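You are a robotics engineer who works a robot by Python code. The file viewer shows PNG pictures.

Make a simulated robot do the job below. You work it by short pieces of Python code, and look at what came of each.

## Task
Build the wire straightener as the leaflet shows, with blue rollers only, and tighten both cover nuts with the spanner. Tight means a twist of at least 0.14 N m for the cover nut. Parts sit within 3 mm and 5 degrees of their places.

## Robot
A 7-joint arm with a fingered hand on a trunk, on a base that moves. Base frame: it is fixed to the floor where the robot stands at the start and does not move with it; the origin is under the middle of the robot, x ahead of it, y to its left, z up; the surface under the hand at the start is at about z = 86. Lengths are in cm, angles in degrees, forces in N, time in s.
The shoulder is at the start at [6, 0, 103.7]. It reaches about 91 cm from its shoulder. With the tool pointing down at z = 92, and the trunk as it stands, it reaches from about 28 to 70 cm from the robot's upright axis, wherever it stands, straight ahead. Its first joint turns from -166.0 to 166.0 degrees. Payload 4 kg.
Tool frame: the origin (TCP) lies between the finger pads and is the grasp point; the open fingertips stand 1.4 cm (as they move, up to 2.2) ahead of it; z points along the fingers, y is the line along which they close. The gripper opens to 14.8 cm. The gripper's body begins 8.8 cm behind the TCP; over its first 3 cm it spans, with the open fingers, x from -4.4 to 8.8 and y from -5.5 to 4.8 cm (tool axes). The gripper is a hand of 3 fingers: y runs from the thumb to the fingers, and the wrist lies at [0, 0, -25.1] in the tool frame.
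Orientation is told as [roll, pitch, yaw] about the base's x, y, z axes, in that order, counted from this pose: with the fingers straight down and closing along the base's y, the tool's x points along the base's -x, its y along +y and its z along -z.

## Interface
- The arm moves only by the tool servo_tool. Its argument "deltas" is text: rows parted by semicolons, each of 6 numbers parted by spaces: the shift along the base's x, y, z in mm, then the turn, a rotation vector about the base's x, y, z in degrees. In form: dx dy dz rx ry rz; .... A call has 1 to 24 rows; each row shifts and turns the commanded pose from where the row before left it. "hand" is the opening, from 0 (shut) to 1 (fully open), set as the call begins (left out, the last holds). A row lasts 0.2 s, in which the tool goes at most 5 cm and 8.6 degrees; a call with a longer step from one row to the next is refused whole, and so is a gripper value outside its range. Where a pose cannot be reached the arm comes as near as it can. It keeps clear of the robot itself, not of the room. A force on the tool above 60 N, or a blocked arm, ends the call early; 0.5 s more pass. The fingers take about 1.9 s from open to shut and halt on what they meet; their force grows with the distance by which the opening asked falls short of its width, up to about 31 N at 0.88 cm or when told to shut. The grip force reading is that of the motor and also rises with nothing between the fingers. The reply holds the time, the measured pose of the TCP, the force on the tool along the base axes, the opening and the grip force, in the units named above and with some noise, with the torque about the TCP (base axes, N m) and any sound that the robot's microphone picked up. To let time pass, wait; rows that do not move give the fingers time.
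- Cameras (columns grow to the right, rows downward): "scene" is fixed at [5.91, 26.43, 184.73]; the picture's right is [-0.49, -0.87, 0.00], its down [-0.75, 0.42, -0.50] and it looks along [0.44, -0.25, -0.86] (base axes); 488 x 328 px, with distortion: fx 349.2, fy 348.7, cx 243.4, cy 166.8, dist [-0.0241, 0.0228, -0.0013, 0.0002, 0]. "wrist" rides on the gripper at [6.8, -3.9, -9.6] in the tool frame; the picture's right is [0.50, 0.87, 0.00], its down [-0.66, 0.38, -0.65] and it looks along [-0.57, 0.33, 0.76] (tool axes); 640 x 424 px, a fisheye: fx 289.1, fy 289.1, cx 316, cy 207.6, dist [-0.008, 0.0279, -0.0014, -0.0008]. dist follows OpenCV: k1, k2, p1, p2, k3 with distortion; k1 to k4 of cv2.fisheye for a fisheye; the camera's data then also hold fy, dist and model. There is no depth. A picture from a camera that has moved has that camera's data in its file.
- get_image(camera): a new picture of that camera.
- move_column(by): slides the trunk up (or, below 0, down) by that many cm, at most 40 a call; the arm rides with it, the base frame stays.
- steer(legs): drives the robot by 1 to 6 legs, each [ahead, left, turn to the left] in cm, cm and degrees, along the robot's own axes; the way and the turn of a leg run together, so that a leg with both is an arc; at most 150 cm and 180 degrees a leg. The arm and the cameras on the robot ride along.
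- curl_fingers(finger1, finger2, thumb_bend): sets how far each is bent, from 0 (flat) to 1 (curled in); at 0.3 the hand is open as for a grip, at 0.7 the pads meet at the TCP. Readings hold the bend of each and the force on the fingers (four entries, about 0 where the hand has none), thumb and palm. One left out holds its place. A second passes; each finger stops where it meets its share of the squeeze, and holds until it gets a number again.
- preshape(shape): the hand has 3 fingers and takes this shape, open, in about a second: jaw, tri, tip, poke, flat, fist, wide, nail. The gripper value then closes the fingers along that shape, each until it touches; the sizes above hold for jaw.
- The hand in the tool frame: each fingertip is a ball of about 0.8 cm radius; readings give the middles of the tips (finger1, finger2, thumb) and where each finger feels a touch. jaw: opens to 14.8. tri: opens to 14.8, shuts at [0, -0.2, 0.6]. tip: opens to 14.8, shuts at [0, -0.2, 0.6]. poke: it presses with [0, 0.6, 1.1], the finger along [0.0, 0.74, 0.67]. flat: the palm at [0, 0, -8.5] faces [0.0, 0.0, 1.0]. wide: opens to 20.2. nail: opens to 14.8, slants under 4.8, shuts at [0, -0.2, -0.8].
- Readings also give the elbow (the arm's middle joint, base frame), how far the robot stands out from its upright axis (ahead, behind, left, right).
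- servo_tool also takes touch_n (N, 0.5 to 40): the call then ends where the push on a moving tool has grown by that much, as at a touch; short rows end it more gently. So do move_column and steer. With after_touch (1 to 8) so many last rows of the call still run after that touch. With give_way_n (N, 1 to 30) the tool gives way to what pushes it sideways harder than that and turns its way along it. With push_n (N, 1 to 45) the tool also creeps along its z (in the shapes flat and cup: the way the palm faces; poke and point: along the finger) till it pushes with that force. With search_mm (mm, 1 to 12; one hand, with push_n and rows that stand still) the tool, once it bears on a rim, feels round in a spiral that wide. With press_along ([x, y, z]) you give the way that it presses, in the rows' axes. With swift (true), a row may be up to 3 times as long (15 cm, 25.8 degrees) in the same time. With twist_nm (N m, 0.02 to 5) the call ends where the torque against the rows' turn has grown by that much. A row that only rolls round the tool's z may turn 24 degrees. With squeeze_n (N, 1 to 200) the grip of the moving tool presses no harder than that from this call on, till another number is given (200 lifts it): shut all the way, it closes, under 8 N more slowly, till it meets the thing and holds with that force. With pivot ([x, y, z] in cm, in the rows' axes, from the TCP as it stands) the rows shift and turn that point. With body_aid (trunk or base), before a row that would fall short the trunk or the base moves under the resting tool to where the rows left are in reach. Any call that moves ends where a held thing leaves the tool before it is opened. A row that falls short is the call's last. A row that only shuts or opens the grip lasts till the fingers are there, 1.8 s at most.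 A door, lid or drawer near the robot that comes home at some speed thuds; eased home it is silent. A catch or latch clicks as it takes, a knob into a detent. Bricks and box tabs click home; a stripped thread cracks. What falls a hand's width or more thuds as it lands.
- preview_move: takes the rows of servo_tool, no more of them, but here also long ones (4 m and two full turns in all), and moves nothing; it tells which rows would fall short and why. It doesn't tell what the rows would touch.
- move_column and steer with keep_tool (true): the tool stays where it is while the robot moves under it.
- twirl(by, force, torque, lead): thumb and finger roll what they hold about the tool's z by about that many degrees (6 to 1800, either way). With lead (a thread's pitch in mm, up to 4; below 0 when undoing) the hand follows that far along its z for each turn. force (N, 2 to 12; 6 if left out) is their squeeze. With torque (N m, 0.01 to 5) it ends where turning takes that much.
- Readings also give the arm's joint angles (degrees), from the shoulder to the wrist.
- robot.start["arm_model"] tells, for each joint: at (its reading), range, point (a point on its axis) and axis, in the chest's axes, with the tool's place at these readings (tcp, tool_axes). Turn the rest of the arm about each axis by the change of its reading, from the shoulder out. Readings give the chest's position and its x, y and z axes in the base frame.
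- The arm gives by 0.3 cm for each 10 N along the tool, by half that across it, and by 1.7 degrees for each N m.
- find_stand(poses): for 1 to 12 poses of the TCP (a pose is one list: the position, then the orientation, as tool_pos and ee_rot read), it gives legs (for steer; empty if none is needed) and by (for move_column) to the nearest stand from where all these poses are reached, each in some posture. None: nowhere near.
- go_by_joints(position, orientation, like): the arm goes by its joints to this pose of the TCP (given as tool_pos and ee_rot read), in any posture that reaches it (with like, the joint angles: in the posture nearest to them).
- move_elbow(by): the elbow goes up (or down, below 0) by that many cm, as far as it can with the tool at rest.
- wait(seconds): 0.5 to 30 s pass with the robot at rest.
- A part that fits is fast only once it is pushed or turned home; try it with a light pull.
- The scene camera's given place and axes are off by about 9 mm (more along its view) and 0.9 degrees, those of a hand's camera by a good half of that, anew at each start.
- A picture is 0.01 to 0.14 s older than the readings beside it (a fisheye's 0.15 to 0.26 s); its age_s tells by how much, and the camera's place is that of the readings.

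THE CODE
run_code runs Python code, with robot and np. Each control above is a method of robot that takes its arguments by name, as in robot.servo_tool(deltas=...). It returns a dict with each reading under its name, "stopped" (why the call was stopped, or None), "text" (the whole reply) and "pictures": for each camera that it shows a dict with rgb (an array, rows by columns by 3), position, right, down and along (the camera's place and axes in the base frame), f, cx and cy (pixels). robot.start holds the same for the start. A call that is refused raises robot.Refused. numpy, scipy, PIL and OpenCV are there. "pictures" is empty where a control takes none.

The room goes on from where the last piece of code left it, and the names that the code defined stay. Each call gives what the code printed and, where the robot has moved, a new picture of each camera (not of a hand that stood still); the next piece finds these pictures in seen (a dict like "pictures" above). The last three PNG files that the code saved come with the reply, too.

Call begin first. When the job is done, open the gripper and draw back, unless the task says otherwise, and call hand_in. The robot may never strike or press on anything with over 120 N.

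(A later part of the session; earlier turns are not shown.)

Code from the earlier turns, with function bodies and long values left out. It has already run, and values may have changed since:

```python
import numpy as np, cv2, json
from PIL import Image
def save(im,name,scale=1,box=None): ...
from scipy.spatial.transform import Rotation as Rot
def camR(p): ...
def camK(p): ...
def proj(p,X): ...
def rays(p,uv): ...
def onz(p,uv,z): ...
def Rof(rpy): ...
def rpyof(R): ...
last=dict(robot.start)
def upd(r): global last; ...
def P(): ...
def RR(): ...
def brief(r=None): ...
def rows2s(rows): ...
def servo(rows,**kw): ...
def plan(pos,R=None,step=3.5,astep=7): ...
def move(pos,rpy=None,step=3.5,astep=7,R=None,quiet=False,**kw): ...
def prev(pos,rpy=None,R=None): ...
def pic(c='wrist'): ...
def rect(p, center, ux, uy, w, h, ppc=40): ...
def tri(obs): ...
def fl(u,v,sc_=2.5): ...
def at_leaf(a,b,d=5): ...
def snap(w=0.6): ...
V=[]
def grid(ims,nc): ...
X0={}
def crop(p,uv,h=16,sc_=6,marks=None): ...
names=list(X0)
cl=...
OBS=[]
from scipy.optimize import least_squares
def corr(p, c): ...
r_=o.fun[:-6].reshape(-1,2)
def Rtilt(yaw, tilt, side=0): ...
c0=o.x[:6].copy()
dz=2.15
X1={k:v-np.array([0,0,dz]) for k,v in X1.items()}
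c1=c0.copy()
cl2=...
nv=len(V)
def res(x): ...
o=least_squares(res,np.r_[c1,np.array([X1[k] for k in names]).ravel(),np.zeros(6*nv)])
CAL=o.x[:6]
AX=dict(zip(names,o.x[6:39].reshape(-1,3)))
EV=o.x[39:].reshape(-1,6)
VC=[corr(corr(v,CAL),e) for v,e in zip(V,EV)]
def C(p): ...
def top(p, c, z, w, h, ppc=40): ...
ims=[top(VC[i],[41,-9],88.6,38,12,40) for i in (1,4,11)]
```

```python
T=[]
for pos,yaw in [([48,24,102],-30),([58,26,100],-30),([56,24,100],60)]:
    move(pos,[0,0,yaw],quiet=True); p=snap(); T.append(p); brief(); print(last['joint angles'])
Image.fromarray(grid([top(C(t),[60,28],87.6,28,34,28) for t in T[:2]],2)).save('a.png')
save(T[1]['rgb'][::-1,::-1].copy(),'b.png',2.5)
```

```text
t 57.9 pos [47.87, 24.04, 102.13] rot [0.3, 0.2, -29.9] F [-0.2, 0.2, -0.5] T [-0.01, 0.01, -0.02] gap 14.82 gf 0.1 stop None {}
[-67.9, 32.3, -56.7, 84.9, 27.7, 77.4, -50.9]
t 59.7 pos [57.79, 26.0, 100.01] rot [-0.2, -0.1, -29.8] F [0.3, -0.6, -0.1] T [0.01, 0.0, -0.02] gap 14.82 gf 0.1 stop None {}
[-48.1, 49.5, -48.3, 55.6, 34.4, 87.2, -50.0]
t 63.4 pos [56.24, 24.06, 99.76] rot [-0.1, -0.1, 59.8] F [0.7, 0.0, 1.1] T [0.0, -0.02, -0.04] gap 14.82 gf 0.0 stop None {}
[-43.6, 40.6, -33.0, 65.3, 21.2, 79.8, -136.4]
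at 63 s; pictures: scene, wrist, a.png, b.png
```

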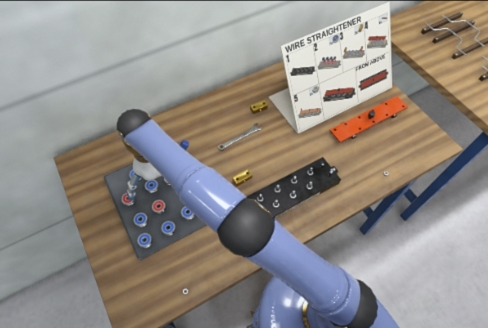

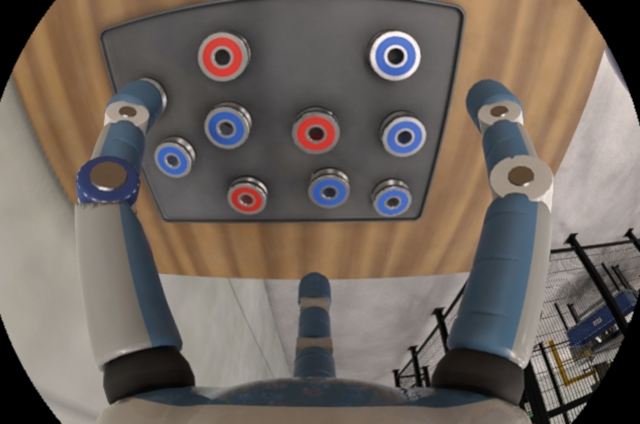

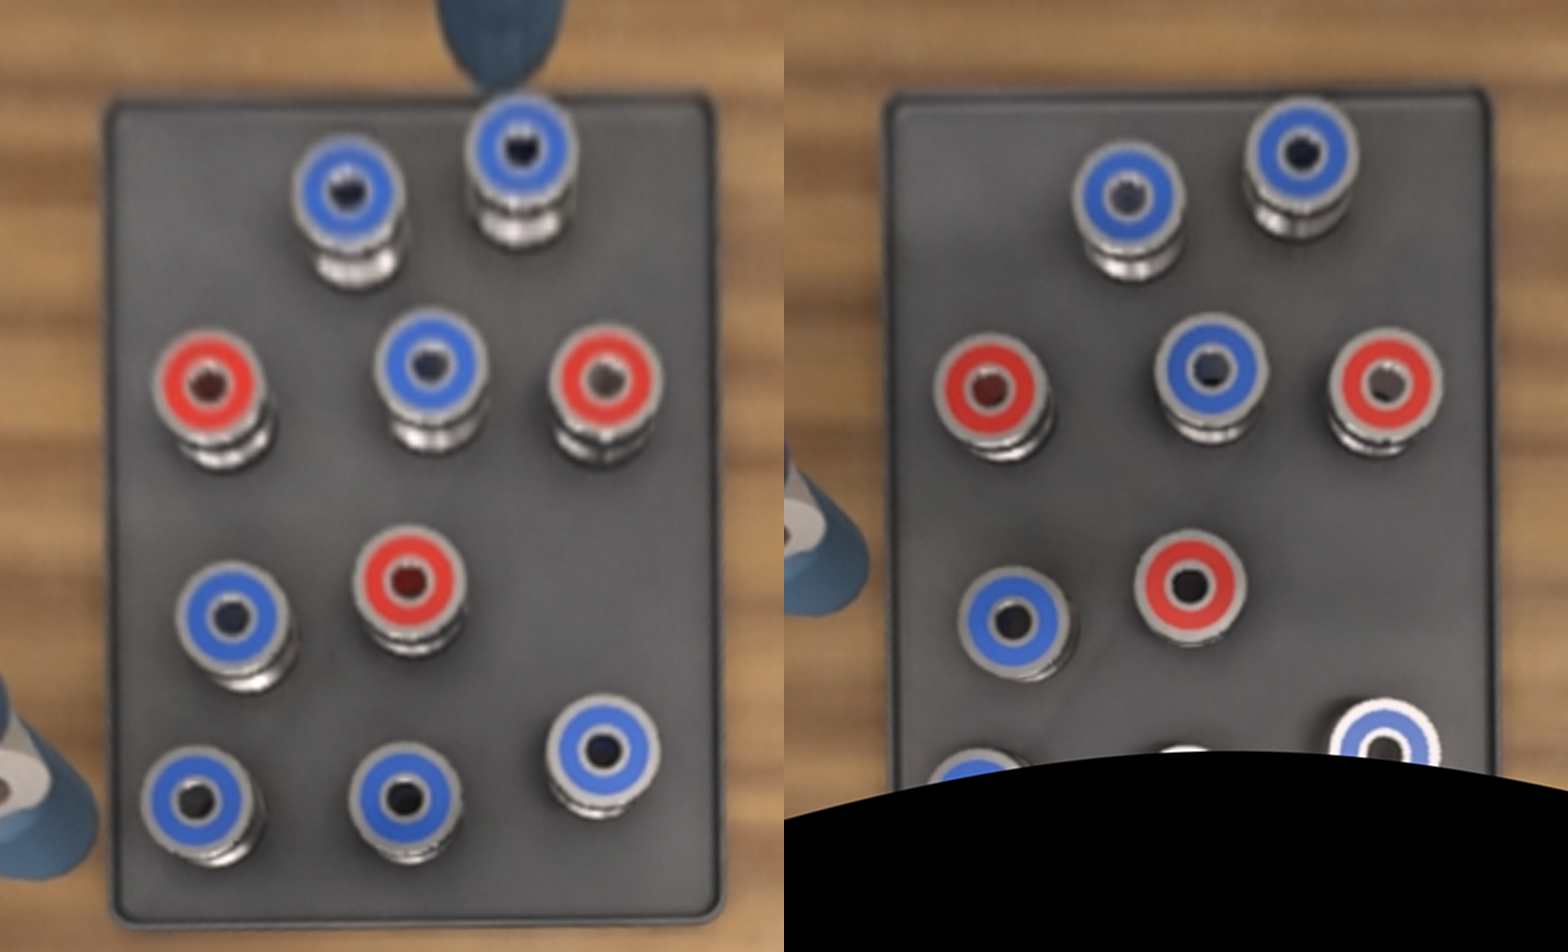

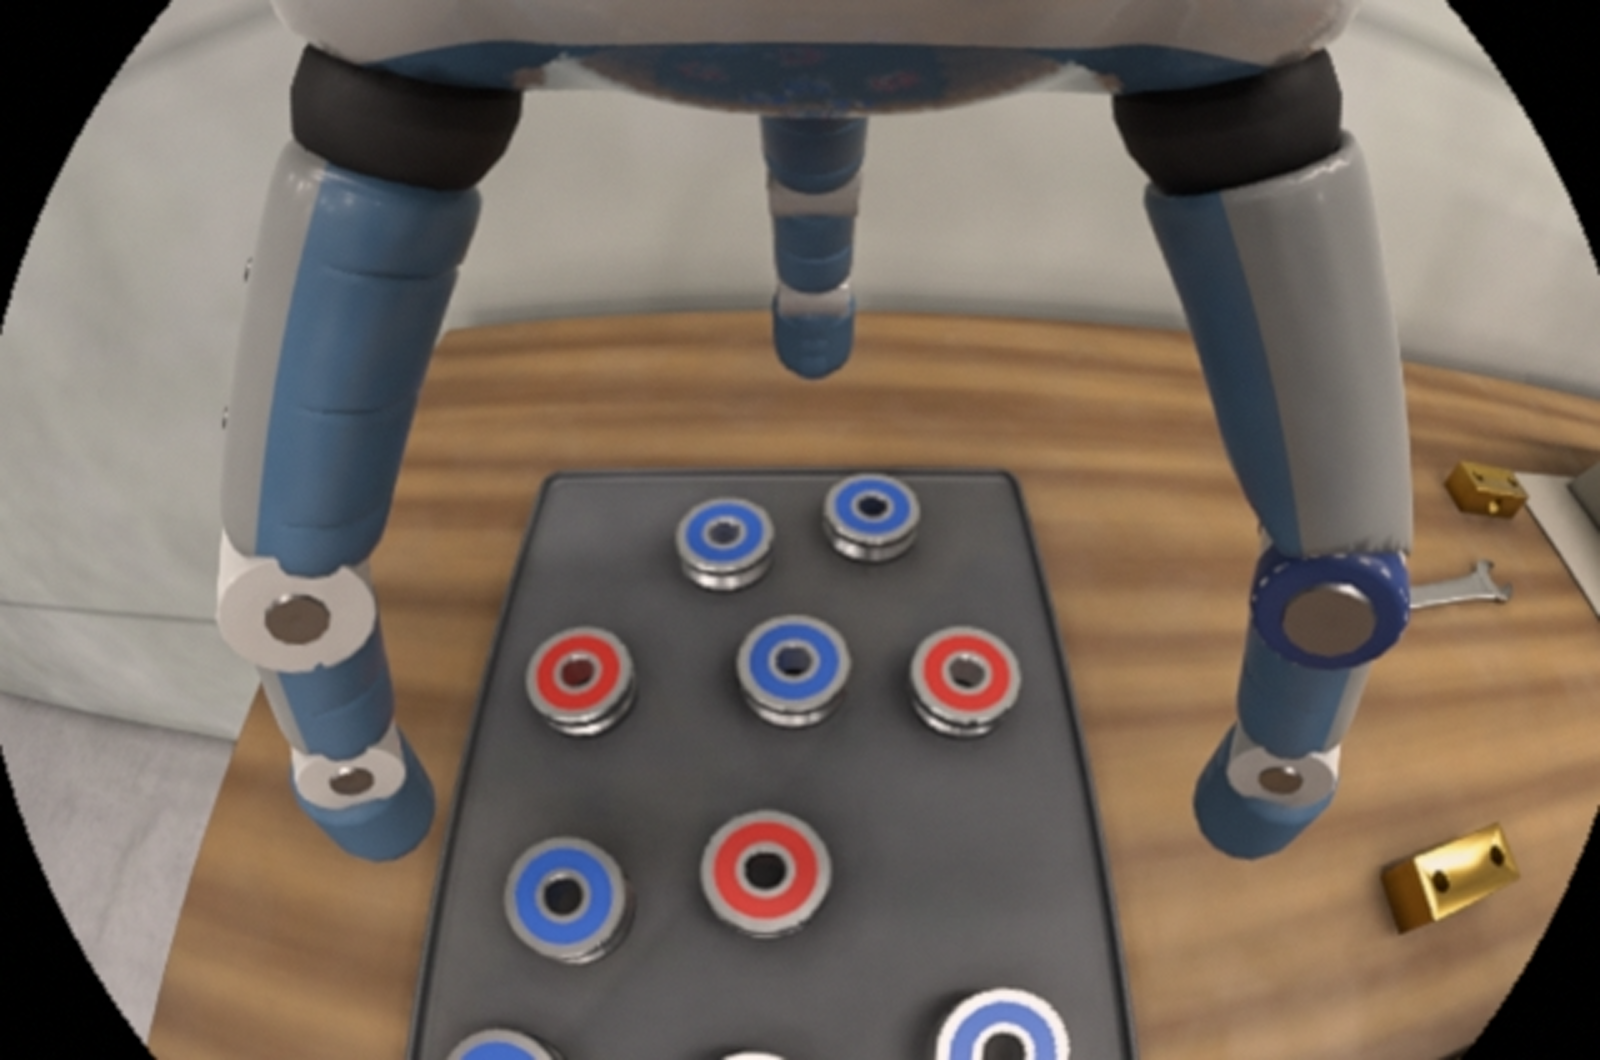

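```python
def rings(p,c,z,w,h,ppc=30,col='b'):
    im=top(p,c,z,w,h,ppc).astype(float)
    m=((im[...,2]-im[...,0]>45) if col=='b' else (im[...,0]-im[...,1]>90)).astype(np.uint8)
    cs,hi=cv2.findContours(m,cv2.RETR_EXTERNAL,cv2.CHAIN_APPROX_NONE)
    out=[]
    for k in cs:
        a=cv2.contourArea(k)/ppc**2
        if 4<a<12 and len(k)>20:
            (x,y),(d1,d2),an=cv2.fitEllipse(k)
            if abs(d1/d2-1)<0.1 and abs(a/(np.pi*d1*d2/4/ppc**2)-1)<0.05:
                out.append([c[0]-(y-int(h*ppc)/2)/ppc,c[1]-(x-int(w*ppc)/2)/ppc,z,(d1+d2)/2/ppc])
    return np.array(out)
RS=[rings(C(t),[60,28],87.6,28,34) for t in T]
ROL=[]
for r in RS[0]:
    ob=[]
    for t,rs in zip(T,RS):
        d=np.linalg.norm(rs[:,:2]-r[:2],axis=1)
        if d.min()<1: ob.append((C(t),proj(C(t),rs[d.argmin(),:3])[0]))
    if len(ob)>1:
        X,e=tri(ob); print(r,X,e); ROL.append(X)
    else: print(r,'single')
move([50,24,104],[0,0,-30])
ims=[]
for sh in ['tri','tip','nail']:
    upd(robot.preshape(shape=sh))
    for h in [0.5,0.35,0.27,0.12,0.07,0.0]:
        r=servo([[0]*6],hand=h); print(sh,h,r['finger_gap'],r['fingertips'],r['bend'],r['gripper_force'])
        if h in(0.27,0.07): ims.append(snap()['rgb'])
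Image.fromarray(grid(ims,2)).save('a.png')
```

```text
[48.416 35.006 87.6    3.233] [48.395 34.985 87.723] [[0.3, 0.2], [0.2, -0.3]]
[48.514 27.549 87.6    3.241] [48.485 27.566 87.758] [[0.4, 0.3], [0.3, -0.4]]
[50.219 20.446 87.6    3.22 ] [50.162 20.526 87.802] [[0.6, 0.2], [0.4, -0.6]]
[54.98  33.744 87.6    3.254] [54.87  33.743 87.742] [[0.5, -0.2], [-0.6, 0.9], [0.5, -0.1]]
[64.008 26.626 87.6    3.292] [63.78  26.671 87.791] [[0.6, -0.3], [-0.7, 0.6], [0.3, -0.1]]
[70.189 29.598 87.6    3.314] [69.928 29.625 87.782] [[0.5, -0.2], [-0.6, 0.5], [0.3, -0.2]]
[71.732 23.376 87.6    3.32 ] [71.423 23.452 87.797] [[0.5, -0.2], [-0.6, 0.3]]
t 66.4 pos [49.78, 24.01, 104.13] rot [0.4, 0.1, -29.9] F [0.3, 0.1, 0.2] T [-0.01, -0.01, 0.02] gap 14.82 gf 0.0 stop None {}
tri 0.5 7.29 [[3.85, 2.22, 0.63], [-3.76, 2.22, 0.64], [-0.08, -4.51, 0.59]] [0.5, 0.51, 0.5] 0.0
tri 0.35 4.85 [[2.62, 1.52, 0.51], [-2.58, 1.55, 0.6], [-0.03, -3.26, 0.58]] [0.58, 0.58, 0.56] 0.1
tri 0.27 4.0 [[2.2, 1.23, 0.36], [-2.06, 1.2, 0.52], [-0.01, -2.58, 0.51]] [0.61, 0.62, 0.59] 0.1
tri 0.12 1.78 [[1.28, 0.71, 0.48], [-1.24, 0.68, 0.5], [0.01, -1.57, 0.54]] [0.67, 0.67, 0.65] 0.1
tri 0.07 0.89 [[0.98, 0.48, 0.54], [-0.96, 0.48, 0.59], [-0.02, -1.19, 0.5]] [0.69, 0.69, 0.67] 0.0
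tri 0.0 0.0 [[0.44, 0.36, 0.66], [-0.5, 0.29, 0.58], [0.0, -0.63, 0.48]] [0.71, 0.71, 0.7] 31.2
tip 0.5 7.32 [[3.83, 2.16, 0.62], [-3.87, 2.2, 0.59], [0.0, -4.53, 0.66]] [0.5, 0.51, 0.5] 0.0
tip 0.35 4.89 [[2.68, 1.62, 0.71], [-2.73, 1.62, 0.57], [-0.01, -3.35, 0.59]] [0.57, 0.57, 0.57] 0.1
tip 0.27 4.0 [[2.39, 1.26, 0.55], [-2.31, 1.3, 0.69], [0.1, -2.64, 0.43]] [0.6, 0.6, 0.59] 0.0
tip 0.12 1.55 [[1.17, 0.66, 0.55], [-1.26, 0.79, 0.42], [0.02, -1.46, 0.65]] [0.67, 0.67, 0.66] 0.1
tip 0.07 0.79 [[1.01, 0.56, 0.59], [-0.96, 0.66, 0.62], [0.13, -1.19, 0.64]] [0.68, 0.68, 0.68] 0.0
tip 0.0 0.0 [[0.42, 0.28, 0.58], [-0.54, 0.3, 0.58], [0.05, -0.52, 0.63]] [0.71, 0.71, 0.7] 31.1
nail 0.5 7.17 [[3.63, 2.08, 0.6], [-3.74, 2.09, 0.68], [-0.03, -4.4, 0.63]] [0.51, 0.51, 0.5] 0.0
nail 0.35 5.04 [[2.87, 1.77, -0.55], [-2.87, 1.68, -0.71], [-0.04, -3.35, -0.49]] [0.59, 0.59, 0.43] 0.1
nail 0.27 4.11 [[2.59, 1.44, -0.77], [-2.5, 1.39, -0.83], [-0.05, -2.82, -0.82]] [0.63, 0.63, 0.52] 0.0
nail 0.12 1.71 [[1.42, 0.79, -0.92], [-1.42, 0.75, -0.89], [0.05, -1.67, -0.77]] [0.71, 0.71, 0.58] 0.0
nail 0.07 0.94 [[1.01, 0.51, -0.88], [-0.92, 0.53, -0.97], [0.01, -1.23, -0.84]] [0.73, 0.73, 0.61] 0.0
nail 0.0 0.0 [[0.69, 0.42, -0.73], [-0.51, 0.42, -0.77], [0.0, -0.66, -0.84]] [0.75, 0.75, 0.64] 31.6
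at 96 s; pictures: scene, wrist, a.png
```

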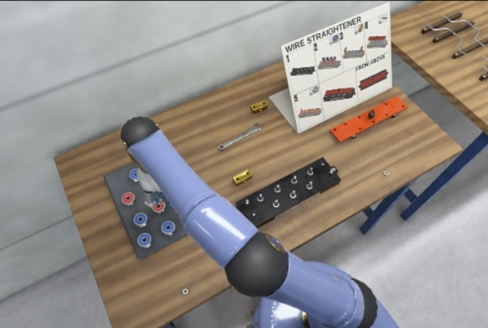

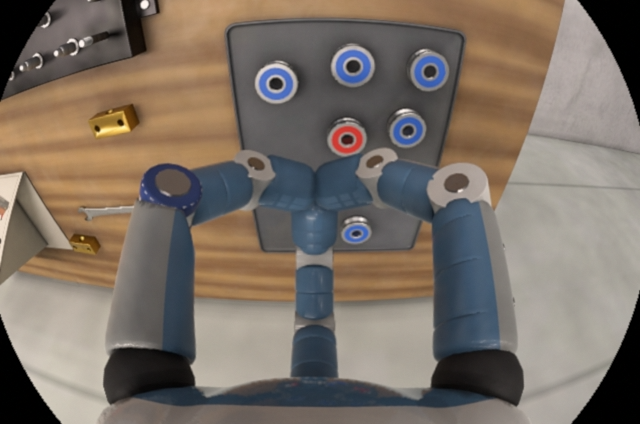

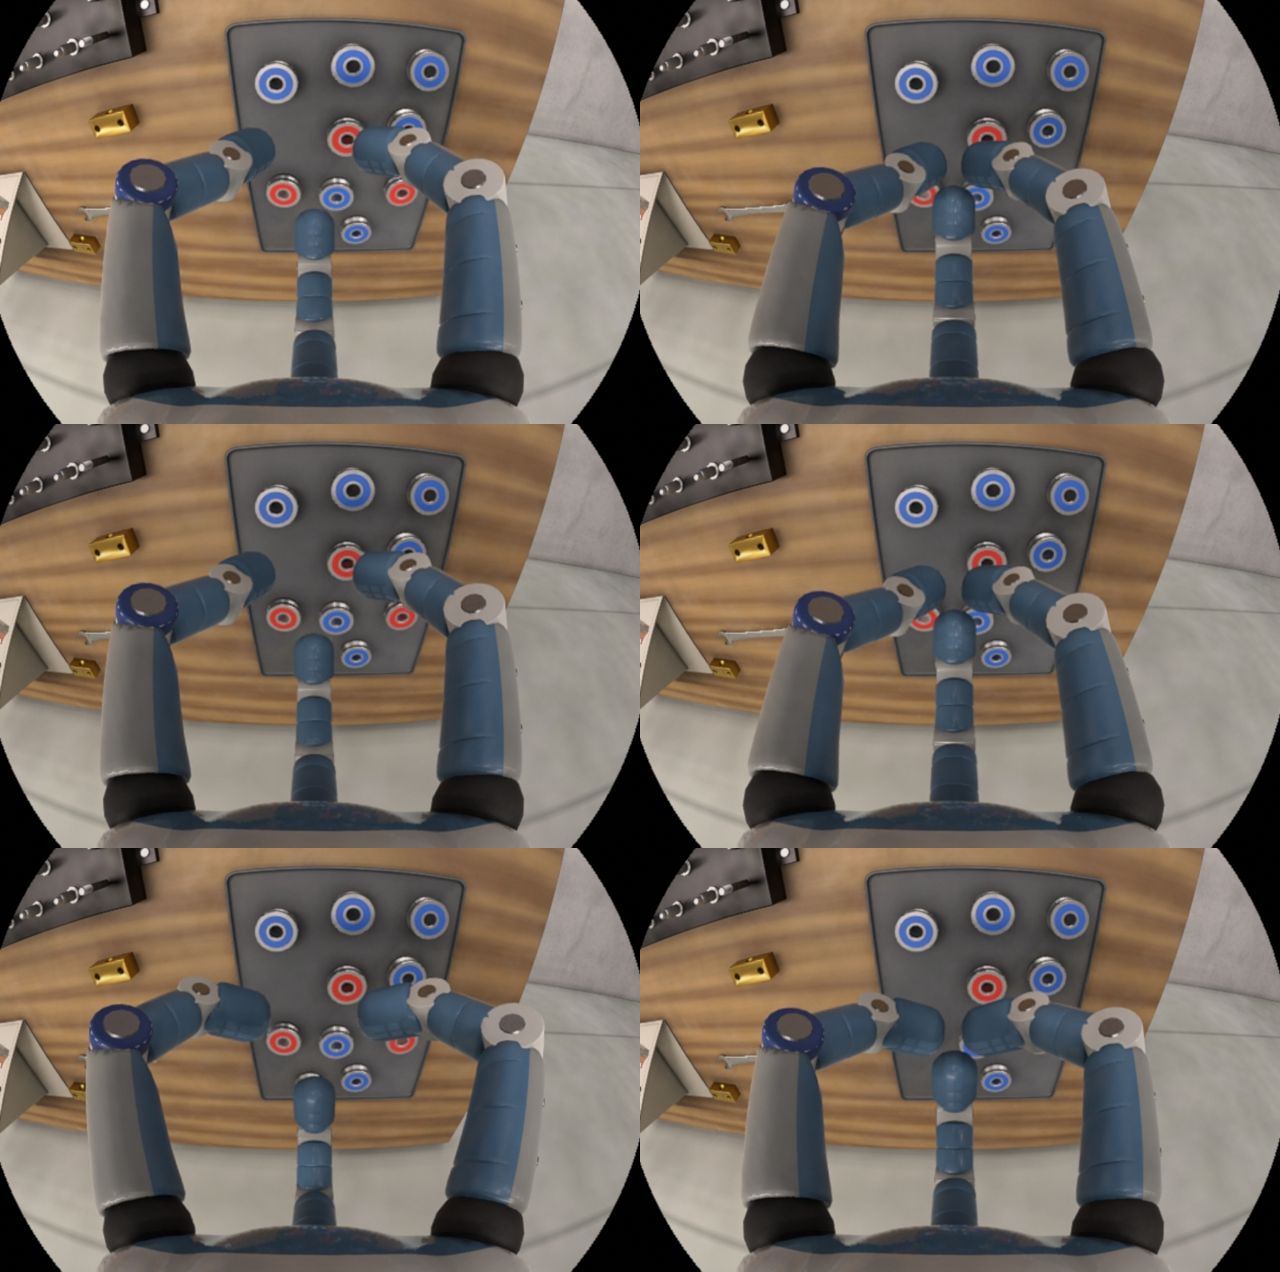

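```python
upd(robot.preshape(shape='tri'))
servo([[0]*6],hand=0.38); brief(); print(last['fingertips'])
REDS=[np.array(x) for x in ([63.2,34.5],[56.2,27.4],[63.4,20.4])]
def clear(i,yaw,others):
    c=ROL[i][:2]; m=9
    for k in range(3):
        a=np.radians(yaw+30+120*k); u=np.array([np.cos(a),np.sin(a)])
        for o_ in others:
            for rr in (3.5,4.3): m=min(m,np.linalg.norm(c+u*rr-o_[:2])-2.8)
    return m
for i in range(7):
    oth=[r for j,r in enumerate(ROL) if j!=i]+REDS
    print(i,ROL[i],[(y,round(clear(i,y,oth),1)) for y in range(-90,31,15)])
tg=np.array([ROL[2][0],ROL[2][1],93])
move(tg,[0,0,-30])
for i in range(4):
    move(tg,[0,0,-30])
servo([[0]*6]);brief()
servo([[0]*6]);brief()
for i in range(4):
    servo([[0.5,0,0,0,0,0]]);brief()
for i in range(4):
    servo([[-0.5,0,0,0,0,0]]);brief()
```

```text
t 98.9 pos [49.78, 24.04, 104.1] rot [0.2, 0.1, -29.9] F [0.3, 0.0, 0.3] T [0.02, -0.02, 0.05] gap 5.64 gf 0.1 stop None {}
[[3.0, 1.69, 0.62], [-3.09, 1.75, 0.49], [-0.06, -3.57, 0.6]]
0 [48.395 34.985 87.723] [(-90, np.float64(1.4)), (-75, np.float64(1.1)), (-60, np.float64(0.1)), (-45, np.float64(-0.5)), (-30, np.float64(-0.3)), (-15, np.float64(0.5)), (0, np.float64(0.3)), (15, np.float64(0.6)), (30, np.float64(1.4))]
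1 [48.485 27.566 87.758] [(-90, np.float64(0.5)), (-75, np.float64(0.7)), (-60, np.float64(0.3)), (-45, np.float64(0.6)), (-30, np.float64(0.6)), (-15, np.float64(1.0)), (0, np.float64(0.4)), (15, np.float64(0.1)), (30, np.float64(0.5))]
2 [50.162 20.526 87.802] [(-90, np.float64(2.2)), (-75, np.float64(1.2)), (-60, np.float64(0.4)), (-45, np.float64(0.1)), (-30, np.float64(0.5)), (-15, np.float64(1.4)), (0, np.float64(2.5)), (15, np.float64(2.1)), (30, np.float64(2.2))]
3 [54.87  33.743 87.742] [(-90, np.float64(-0.3)), (-75, np.float64(0.5)), (-60, np.float64(1.6)), (-45, np.float64(1.8)), (-30, np.float64(1.3)), (-15, np.float64(0.5)), (0, np.float64(-0.4)), (15, np.float64(-0.6)), (30, np.float64(-0.3))]
4 [63.78  26.671 87.791] [(-90, np.float64(0.6)), (-75, np.float64(1.1)), (-60, np.float64(0.8)), (-45, np.float64(0.9)), (-30, np.float64(0.3)), (-15, np.float64(-0.6)), (0, np.float64(-0.8)), (15, np.float64(-0.2)), (30, np.float64(0.6))]
5 [69.928 29.625 87.782] [(-90, np.float64(-0.3)), (-75, np.float64(-0.1)), (-60, np.float64(-0.2)), (-45, np.float64(0.3)), (-30, np.float64(1.3)), (-15, np.float64(0.5)), (0, np.float64(-0.4)), (15, np.float64(-0.7)), (30, np.float64(-0.3))]
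6 [71.423 23.452 87.797] [(-90, np.float64(1.6)), (-75, np.float64(0.5)), (-60, np.float64(-0.4)), (-45, np.float64(-0.7)), (-30, np.float64(-0.3)), (-15, np.float64(0.7)), (0, np.float64(1.3)), (15, np.float64(1.3)), (30, np.float64(1.6))]
t 100.2 pos [50.25, 20.72, 93.02] rot [0.2, 0.1, -29.9] F [-0.4, -0.2, -0.9] T [0.03, 0.0, -0.01] gap 5.69 gf 0.1 stop None {}
t 100.7 pos [50.22, 20.52, 92.98] rot [-0.2, 0.1, -30.4] F [0.0, 0.6, 0.6] T [-0.03, 0.02, -0.05] gap 5.69 gf 0.1 stop None {}
t 101.2 pos [50.1, 20.47, 93.08] rot [-0.3, -0.4, -30.0] F [1.2, -1.0, 0.8] T [0.01, -0.02, 0.0] gap 5.69 gf 0.1 stop None {}
t 101.9 pos [50.21, 20.47, 92.99] rot [0.1, 0.2, -30.0] F [-0.5, 0.0, 1.1] T [0.0, 0.02, 0.02] gap 5.69 gf 0.1 stop None {}
t 102.2 pos [50.2, 20.56, 93.01] rot [0.1, 0.2, -30.0] F [-0.4, -0.2, 0.6] T [-0.01, -0.01, -0.02] gap 5.69 gf 0.0 stop None {}
t 102.5 pos [50.2, 20.55, 93.02] rot [0.1, 0.2, -30.0] F [-0.3, -0.1, -0.9] T [-0.01, 0.0, 0.02] gap 5.69 gf 0.1 stop None {}
t 102.8 pos [50.2, 20.55, 93.02] rot [0.1, 0.2, -30.0] F [0.0, 0.1, -0.4] T [0.04, -0.02, 0.02] gap 5.69 gf 0.0 stop None {}
t 103.4 pos [50.15, 20.51, 93.08] rot [0.1, 0.2, -30.0] F [0.6, -0.1, -0.4] T [0.01, 0.01, 0.02] gap 5.69 gf 0.1 stop None {}
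t 103.8 pos [50.36, 20.51, 93.05] rot [0.1, 0.2, -30.0] F [0.3, -0.1, 0.1] T [0.02, -0.01, 0.0] gap 5.69 gf 0.1 stop None {}
t 104.1 pos [50.35, 20.52, 93.04] rot [0.1, 0.2, -30.0] F [-0.5, 0.1, -0.1] T [-0.01, -0.03, 0.02] gap 5.69 gf 0.0 stop None {}
t 104.7 pos [50.35, 20.46, 93.07] rot [0.1, 0.2, -30.0] F [0.5, -1.9, 0.3] T [-0.02, -0.02, 0.03] gap 5.69 gf 0.1 stop None {}
t 105.2 pos [50.44, 20.57, 92.96] rot [0.1, 0.2, -30.0] F [-0.6, -0.2, 0.2] T [-0.01, -0.04, -0.01] gap 5.69 gf 0.0 stop None {}
t 105.7 pos [50.28, 20.61, 92.97] rot [0.1, 0.2, -30.0] F [0.5, 0.1, 0.9] T [-0.02, 0.0, 0.01] gap 5.69 gf 0.1 stop None {}
t 106.2 pos [50.23, 20.65, 92.87] rot [0.1, 0.2, -30.0] F [-0.7, 0.3, 0.3] T [0.0, -0.01, 0.02] gap 5.69 gf 0.0 stop None {}
t 106.5 pos [50.23, 20.65, 92.88] rot [0.1, 0.2, -30.0] F [0.5, -0.7, 0.0] T [-0.01, 0.0, 0.0] gap 5.69 gf 0.0 stop None {}
at 107 s; pictures: scene, wrist
```

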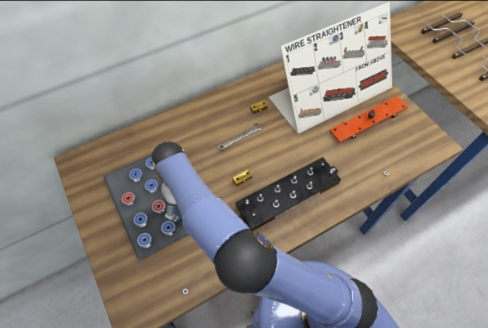

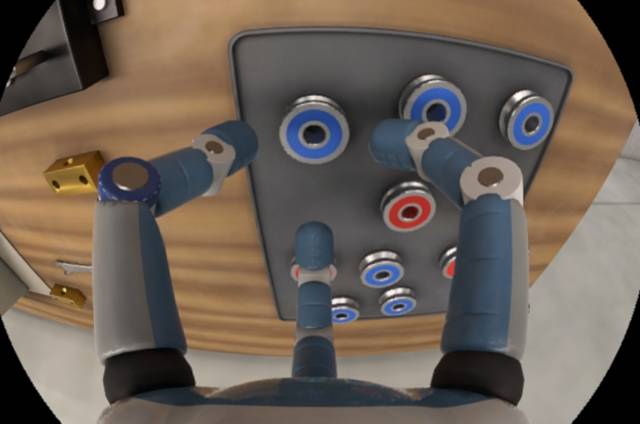

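```python
for d in (1,10):
    L=[]
    for i in range(14):
        servo([[0,0,d*(1 if i%2==0 else -1),0,0,0]]); L.append(np.r_[P(),last['ee_rot']])
    L=np.array(L); L[::2,2]-=d/10; print(L); print(L.std(0),np.diff(L,axis=0).std(0))
```

```text
[[ 50.04  20.45  92.93   0.1    0.2  -30.  ]
 [ 50.16  20.52  92.88   0.1    0.2  -30.  ]
 [ 50.12  20.54  92.8    0.1    0.2  -30.  ]
 [ 50.12  20.54  92.9    0.1    0.2  -30.  ]
 [ 50.12  20.54  92.8    0.1    0.2  -30.  ]
 [ 50.12  20.55  92.89   0.1    0.2  -30.  ]
 [ 50.13  20.57  92.85   0.1    0.2  -30.  ]
 [ 50.14  20.57  92.94   0.1    0.2  -30.  ]
 [ 50.24  20.45  92.91   0.1    0.2  -30.  ]
 [ 50.17  20.54  92.92   0.1    0.2  -30.  ]
 [ 50.26  20.46  92.82   0.1    0.2  -30.  ]
 [ 50.18  20.56  92.94   0.1    0.2  -30.  ]
 [ 50.21  20.49  92.78   0.1    0.2  -30.  ]
 [ 50.21  20.5   92.88   0.1    0.2  -30.  ]]
[0.056 0.041 0.053 0.    0.    0.   ] [0.058 0.062 0.091 0.    0.    0.   ]
[[ 50.1   20.56  92.91   0.2    0.2  -30.  ]
 [ 50.14  20.58  92.75   0.2    0.1  -29.9 ]
 [ 50.2   20.59  92.88   0.3    0.1  -29.9 ]
 [ 50.28  20.51  93.1    0.2    0.1  -30.  ]
 [ 50.27  20.5   93.01   0.2    0.   -30.  ]
 [ 50.12  20.48  92.88   0.2    0.2  -30.  ]
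 [ 50.09  20.42  92.89   0.2    0.1  -30.  ]
 [ 50.07  20.32  92.9    0.1    0.1  -29.9 ]
 [ 50.19  20.48  93.07   0.3    0.1  -30.  ]
 [ 50.19  20.6   92.81   0.1    0.1  -30.  ]
 [ 50.34  20.48  92.95   0.3    0.1  -29.9 ]
 [ 50.21  20.34  92.95   0.2    0.1  -30.1 ]
 [ 50.2   20.36  92.98   0.2    0.1  -29.8 ]
 [ 50.34  20.54  93.03   0.1    0.2  -30.  ]]
[0.084 0.089 0.093 0.065 0.052 0.072] [0.09  0.099 0.134 0.114 0.078 0.13 ]
at 121 s; pictures: scene, wrist
```

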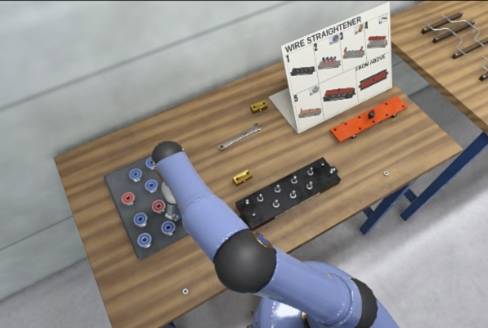

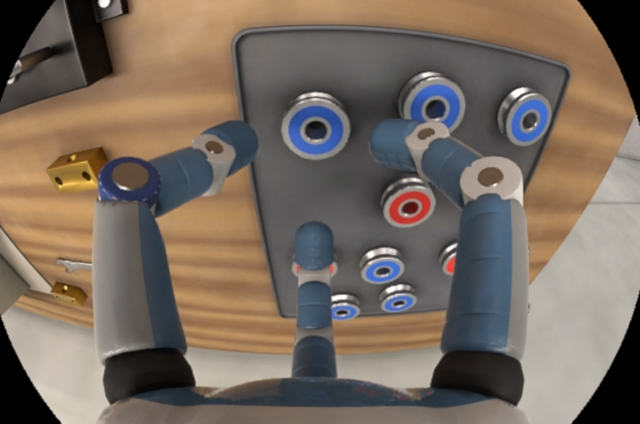

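```python
CMD=np.array([50.19,20.5,92.92]); CR=Rof([0.15,0.15,-30.0])
def servo(rows,**kw):
    global CMD,CR
    r=upd(robot.servo_tool(deltas=rows2s(rows),**kw))
    for w in rows:
        CMD=CMD+np.array(w[:3])/10; CR=Rot.from_rotvec(w[3:],degrees=True).as_matrix()@CR
    e=P()-CMD; ea=Rot.from_matrix(RR()@CR.T).as_rotvec(degrees=True)
    if r['stopped'] or any(k in kw for k in('push_n','give_way_n','pivot')) or np.linalg.norm(e)>0.6 or np.linalg.norm(ea)>2.0:
        CMD=P(); CR=RR()
    elif np.linalg.norm(r['force'])<2.5 and np.abs(np.array(rows)).sum()>5:
        CMD=CMD+0.12*e; CR=Rot.from_rotvec(0.12*ea,degrees=True).as_matrix()@CR
    return r
def sync():
    global CMD,CR
    CMD=P(); CR=RR()
def plan(pos,R=None,step=3.5,astep=7):
    d=np.array(pos,float)-CMD
    rv=np.zeros(3) if R is None else Rot.from_matrix(R@CR.T).as_rotvec(degrees=True)
    n=int(max(1,np.ceil(np.linalg.norm(d)/step),np.ceil(np.linalg.norm(rv)/astep)))
    return [list(d*10/n)+list(rv/n)]*n
def fine(pos,tol=0.05,n=10,ztol=0.12,quiet=False):
    pos=np.array(pos,float)
    for i in range(n):
        e=pos-P()
        if np.linalg.norm(e[:2])<tol and abs(e[2])<ztol: break
        tgt=CMD+e*0.7; tgt=pos+np.clip(tgt-pos,-0.15,0.15)
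        servo([list((tgt-CMD)*10)+[0,0,0]])
    if not quiet: print('fine',i,'err',pos-P(),'cmd-pos',CMD-pos)
def hand(h,n=1,**kw):
    return servo([[0]*6]*n,hand=h,**kw)
def fing():
    print('gap',last['finger_gap'],'tips',last['fingertips'],'ff',last['finger forces'],'bend',last['bend'])
c=ROL[2]
move([c[0],c[1],90.5],[0,0,5])
move([c[0],c[1],87.8],[0,0,5],step=0.6,touch_n=4)
fine([c[0],c[1],87.8],tol=0.08)
hand(0,squeeze_n=10); brief(); fing(); print(last['text'])
```

```text
t 122.1 pos [50.16, 20.46, 90.51] rot [0.0, 0.0, 5.5] F [0.6, -0.8, -0.7] T [0.0, 0.01, 0.0] gap 5.69 gf 0.1 stop None {}
t 123.7 pos [50.16, 20.47, 87.86] rot [-0.1, -0.1, 5.1] F [0.3, -1.3, 1.5] T [0.0, 0.01, -0.05] gap 5.69 gf 0.0 stop None {}
fine 0 err [ 0.002  0.056 -0.06 ] cmd-pos [-0.    -0.007  0.007]
t 125.2 pos [50.18, 20.51, 87.83] rot [-0.1, -0.2, 5.1] F [0.0, 0.9, -0.3] T [0.02, -0.03, -0.03] gap 3.61 gf 7.6 stop None {}
gap 3.61 tips [[2.38, 1.28, 0.52], [-2.04, 1.35, 0.61], [0.05, -2.4, 0.46]] ff [5.4, 6.2, 0.0, 0.0, 5.1, 0.0] bend [0.6, 0.61, 0.61]
t: 125.2
tool_pos: [50.18, 20.51, 87.83]
ee_rot: [-0.1, -0.2, 5.1]
force: [0.0, 0.9, -0.3]
mean force: [0.15, 0.0, 0.8]
ft_torque: [0.02, -0.03, -0.03]
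finger_gap: 3.61
gripper_force: 7.6
shape: tri
bend: [0.6, 0.61, 0.61]
finger forces: [5.4, 6.2, 0.0, 0.0, 5.1, 0.0]
fingertips: [[2.38, 1.28, 0.52], [-2.04, 1.35, 0.61], [0.05, -2.4, 0.46]]
touch: [[1.93, 1.04, 0.48], [-1.76, 1.02, 0.71], [0.06, -1.78, 0.44]]
joint angles: [-54.4, 38.9, -41.5, 96.3, 30.0, 56.3, -93.0]
elbow: [21.53, 17.46, 128.12]
joints allow a turn about the tool's z of: [290.0, -150.0]
trunk travel left (down, up): [-47.2, 11.8]
robot x, y, heading: [0.02, -0.09, -0.0]
stands out: [56.1, 28.5, 31.6, 26.1]
chest position: [-0.01, -0.03, 103.71]
chest axes: [[1.0, 0.0, -0.0001], [0.0, 1.0, -0.0002], [0.0001, 0.0002, 1.0]]
at 125 s; pictures: scene, wrist
```

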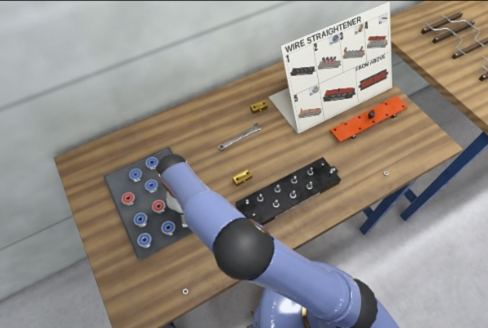

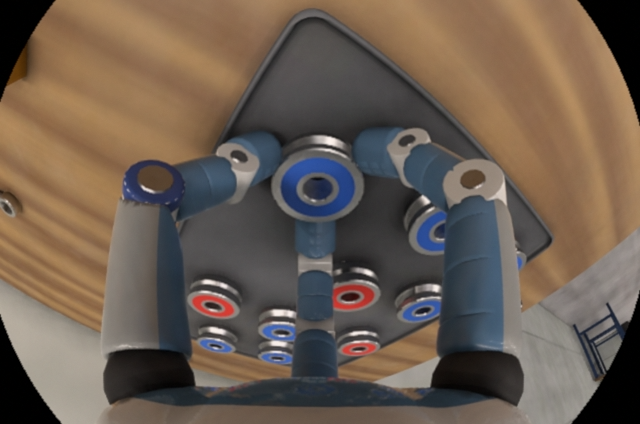

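```python
def ringfit(p,guess,Ro=1.61,Ri=None,tilt=True,show=None):
    q=C(p); g=np.array(guess,float); ppc=60
    for it in range(2):
        im=top(q,g,g[2],5,5,ppc).astype(float)
        b=cv2.GaussianBlur((im[...,2]-im[...,0])/(im[...,2]+25),(0,0),1.5)
        pts=[];pin=[]
        for a in np.radians(np.arange(0,360,5)):
            rr=np.arange(0.45,2.1,0.01); xs=150+rr*ppc*np.cos(a); ys=150+rr*ppc*np.sin(a)
            v=cv2.remap(b.astype(np.float32),xs.astype(np.float32)[None],ys.astype(np.float32)[None],cv2.INTER_LINEAR)[0]
            pk=np.median(v[(rr>1.1)&(rr<1.35)])
            if pk<0.25: continue
            i0=np.argmin(abs(rr-1.22)); th=pk*0.5
            j=np.where(v[i0:]<th)[0]; k=np.where(v[:i0]<th)[0]
            if len(j): r_=rr[i0+j[0]]; pts.append([g[0]-r_*np.sin(a),g[1]-r_*np.cos(a),g[2]])
            if len(k): r_=rr[k[-1]]; pin.append([g[0]-r_*np.sin(a),g[1]-r_*np.cos(a),g[2]])
        pts=np.array(pts);pin=np.array(pin)
        D=pts-q['position']
        def f(x):
            n=np.array([x[3],x[4],1.]); n/=np.linalg.norm(n)
            t=((x[:3]-q['position'])@n)/(D@n); Y=q['position']+D*t[:,None]
            return np.r_[np.linalg.norm(Y-x[:3],axis=1)-Ro,x[3:]*(0.3 if tilt else 100)]
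        o_=least_squares(f,np.r_[g,0,0],loss='soft_l1',f_scale=0.02); g=o_.x[:3]
    if show: Image.fromarray(im.astype(np.uint8)).save(show)
    return g,np.degrees(o_.x[3:]),np.median(abs(o_.fun)),len(pts)
def inhand(p,X): return Rof(p['ee_rot']).T@(np.array(X)-p['tool_pos'])
p=snap(); g=ringfit(p,P()); print(g,g[0]-P()); print(ringfit(p,P(),tilt=False))
move(CMD+[0,0,3],step=0.8); move(CMD+[0,0,6]); fing()
p=snap(); g=ringfit(p,P(),show='a.png'); print(g,g[0]-P()); print(ringfit(p,P(),tilt=False)[0]-P())
```

```text
(array([50.184, 20.619, 87.761]), array([-0.414, -0.823]), np.float64(0.003798038540022919), 72) [ 0.004  0.109 -0.059]
(array([50.156, 20.601, 87.812]), array([-0.   , -0.001]), np.float64(0.007853107500102818), 72)
t 127.1 pos [50.2, 20.48, 90.97] rot [-0.1, -0.2, 5.1] F [0.9, 0.0, -2.3] T [0.01, -0.05, 0.02] gap 3.61 gf 9.8 stop None {}
t 128.0 pos [50.25, 20.39, 96.7] rot [-0.1, -0.2, 5.1] F [0.0, 0.7, -1.9] T [-0.06, 0.02, 0.01] gap 3.58 gf 10.8 stop None {}
gap 3.58 tips [[2.38, 1.28, 0.52], [-2.1, 1.21, 0.52], [0.05, -2.4, 0.46]] ff [7.8, 8.4, 0.0, 0.1, 8.3, 0.0] bend [0.61, 0.61, 0.61]
(array([50.339, 20.581, 96.586]), array([-0.314, -0.78 ]), np.float64(0.003133428875827793), 72) [ 0.099  0.201 -0.094]
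[ 0.073  0.185 -0.05 ]
at 129 s; pictures: scene, wrist, a.png
```

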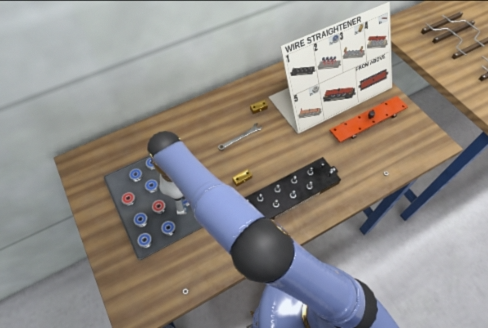

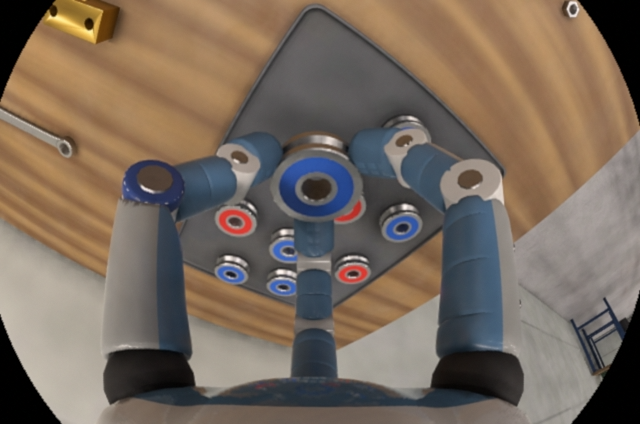

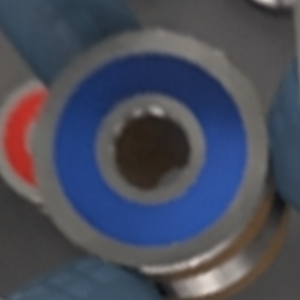

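```python
def showpts(p,Xs,name='a.png',h=14,sc_=5,nc=6):
    q=C(p); ims=[]
    for k,X in Xs.items():
        uv=proj(q,X)[0]
        if 5<uv[0]<635 and 5<uv[1]<419:
            im=crop(p,uv,h,sc_,uv); cv2.putText(im,str(k),(2,14),0,0.5,(255,255,0),1); ims.append(im)
    Image.fromarray(grid(ims,nc)).save(name)
off=inhand(p,ringfit(p,P(),tilt=False)[0]); print(off)
Ry=Rof([0,0,5])
def over(k,ztop,R): return np.array([AX[k][0],AX[k][1],ztop])-R@off
move(CMD+[0,0,3],quiet=True)
move(over('B4',99,Ry),R=Ry)
move(over('B4',94.0,Ry),R=Ry,step=1.5)
p=snap(); g=ringfit(p,P(),tilt=False)[0]; off=inhand(p,g); print(off,g,g-AX['B4'])
showpts(p,AX)
```

```text
[-0.089  0.178  0.05 ]
t 132.0 pos [43.08, -17.91, 99.19] rot [0.1, -0.1, 5.1] F [0.1, -0.5, -1.1] T [0.01, 0.02, -0.01] gap 3.58 gf 9.7 stop None {}
t 133.1 pos [42.86, -18.1, 94.14] rot [0.0, -0.1, 5.2] F [0.3, -0.1, -0.8] T [-0.03, -0.02, -0.04] gap 3.58 gf 10.1 stop None {}
[0.024 0.106 0.069] [ 42.817 -18.016  94.101] [-0.123 -0.098  2.432]
at 134 s; pictures: scene, wrist, a.png
```

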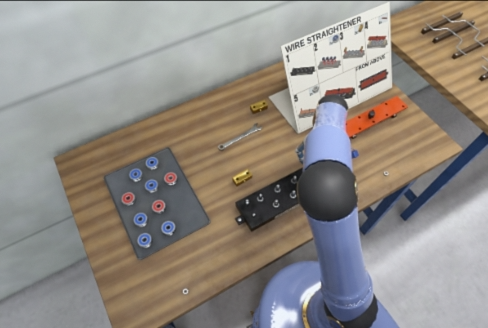

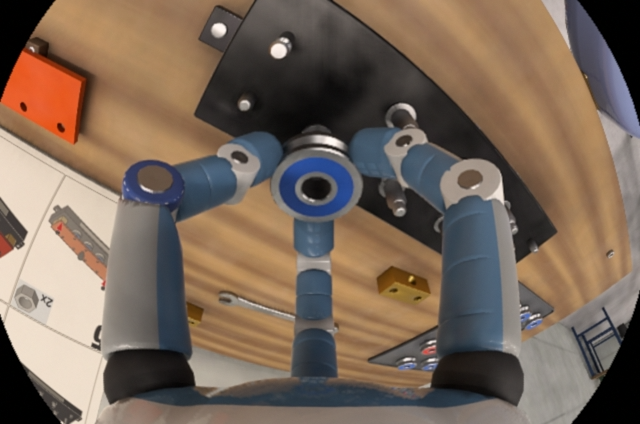

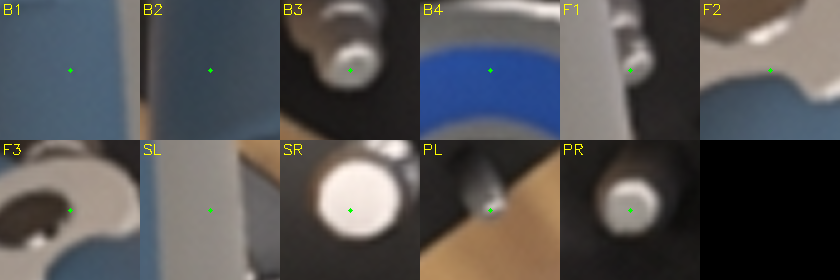

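```python
fine(over('B4',93.5,Ry),tol=0.06)
r=servo([[0,0,-3,0,0,0]]*11,touch_n=4); brief(); fing()
p=snap(); g=ringfit(p,P(),tilt=True); print(g,g[0]-AX['B4'])
```

```text
fine 9 err [0.033 0.028 0.109] cmd-pos [-0.021  0.056 -0.139]
t 140.9 pos [42.97, -18.06, 90.68] rot [0.0, -0.2, 5.2] F [0.6, 1.2, -0.5] T [0.0, -0.06, 0.01] gap 3.55 gf 10.2 stop stopped in row 11: the force on the tool changed by as much as was asked; the commanded pose now lies on the row's line, as far along as the tool got {}
gap 3.55 tips [[2.29, 1.31, 0.46], [-2.18, 1.19, 0.61], [0.05, -2.4, 0.46]] ff [7.3, 8.7, 0.0, 0.1, 9.0, 0.0] bend [0.6, 0.61, 0.61]
(array([ 43.031, -17.821,  90.616]), array([-0.668, -0.409]), np.float64(0.003903536474038738), 72) [ 0.091  0.098 -1.053]
at 142 s; pictures: scene, wrist
```

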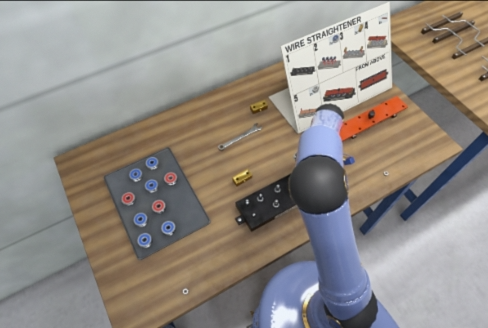

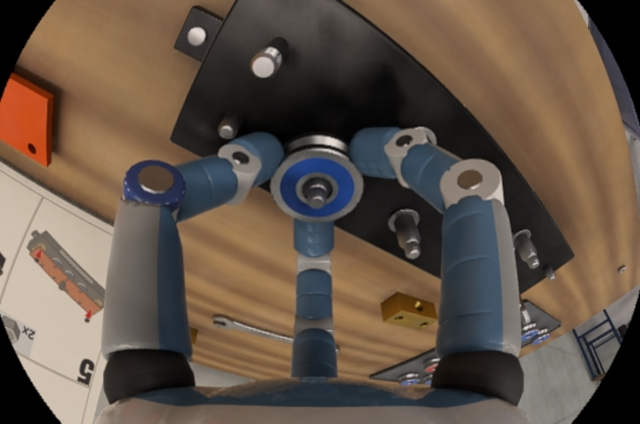

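```python
hand(0.305); brief(); fing()
move(CMD+[0,0,3],step=0.8); move(CMD+[0,0,5],quiet=True)
p=snap(); print(ringfit(p,[AX['B4'][0],AX['B4'][1],90.65]))
save(p['rgb'],'a.png',2)
def pick_roller(i,yaw,R=None):
    c=ROL[i].copy(); R=Rof([0,0,yaw]) if R is None else R
    move([c[0],c[1],99],R=R,hand=0.37,quiet=True)
    move([c[0],c[1],92],R=R,quiet=True)
    p=snap(); g=ringfit(p,c,tilt=False); q=C(p); d=g[0]-q['position']; c2=q['position']+d*(87.79-q['position'][2])/d[2]
    print('seen',g[0],c2,g[2:], 'shift',c2-c)
    assert np.linalg.norm(c2-c)<0.6
    c=c2
    r=move([c[0],c[1],87.82],R=R,step=0.6,touch_n=4)
    assert not r['stopped']
    fine([c[0],c[1],87.82],tol=0.1,quiet=True)
    hand(0,squeeze_n=10); hand(0,2); fing()
    assert 3.2<last['finger_gap']<4.1
    move(CMD+[0,0,2.4],step=0.8,quiet=True); move([CMD[0],CMD[1],99]); 
pick_roller(1,-15)
```

```text
t 142.9 pos [42.99, -18.15, 90.78] rot [0.0, -0.2, 5.2] F [0.0, -1.3, -1.0] T [-0.01, 0.01, 0.04] gap 4.48 gf 0.0 stop None {}
gap 4.48 tips [[2.6, 1.48, 0.59], [-2.6, 1.53, 0.61], [0.04, -2.99, 0.62]] ff [0.0, 0.0, 0.0, 0.0, 0.0, 0.0] bend [0.58, 0.58, 0.57]
t 144.1 pos [42.89, -18.06, 93.85] rot [0.0, -0.2, 5.2] F [0.5, 0.2, -0.2] T [0.02, 0.0, -0.01] gap 4.54 gf 0.0 stop None {}
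(array([ 43.052, -17.856,  90.626]), array([ 0.261, -0.137]), np.float64(0.0016102052558154556), 72)
seen [48.683 27.523 87.69 ] [48.63  27.509 87.79 ] (np.float64(0.009845961965579186), 72) shift [ 0.145 -0.057  0.032]
t 152.4 pos [48.46, 27.33, 87.95] rot [0.2, 0.0, -15.2] F [0.0, -0.4, 1.4] T [0.03, -0.07, 0.01] gap 5.54 gf 0.0 stop None {}
gap 3.81 tips [[2.2, 1.36, 0.49], [-2.03, 1.11, 0.52], [-0.02, -2.63, 0.52]] ff [9.6, 8.8, 0.0, 0.1, 9.7, 0.0] bend [0.61, 0.62, 0.59]
t 157.9 pos [48.82, 27.73, 99.01] rot [0.2, -0.2, -15.1] F [-0.3, -0.3, -1.0] T [0.0, -0.02, 0.01] gap 3.77 gf 9.9 stop None {}
at 158 s; pictures: scene, wrist, a.png
```

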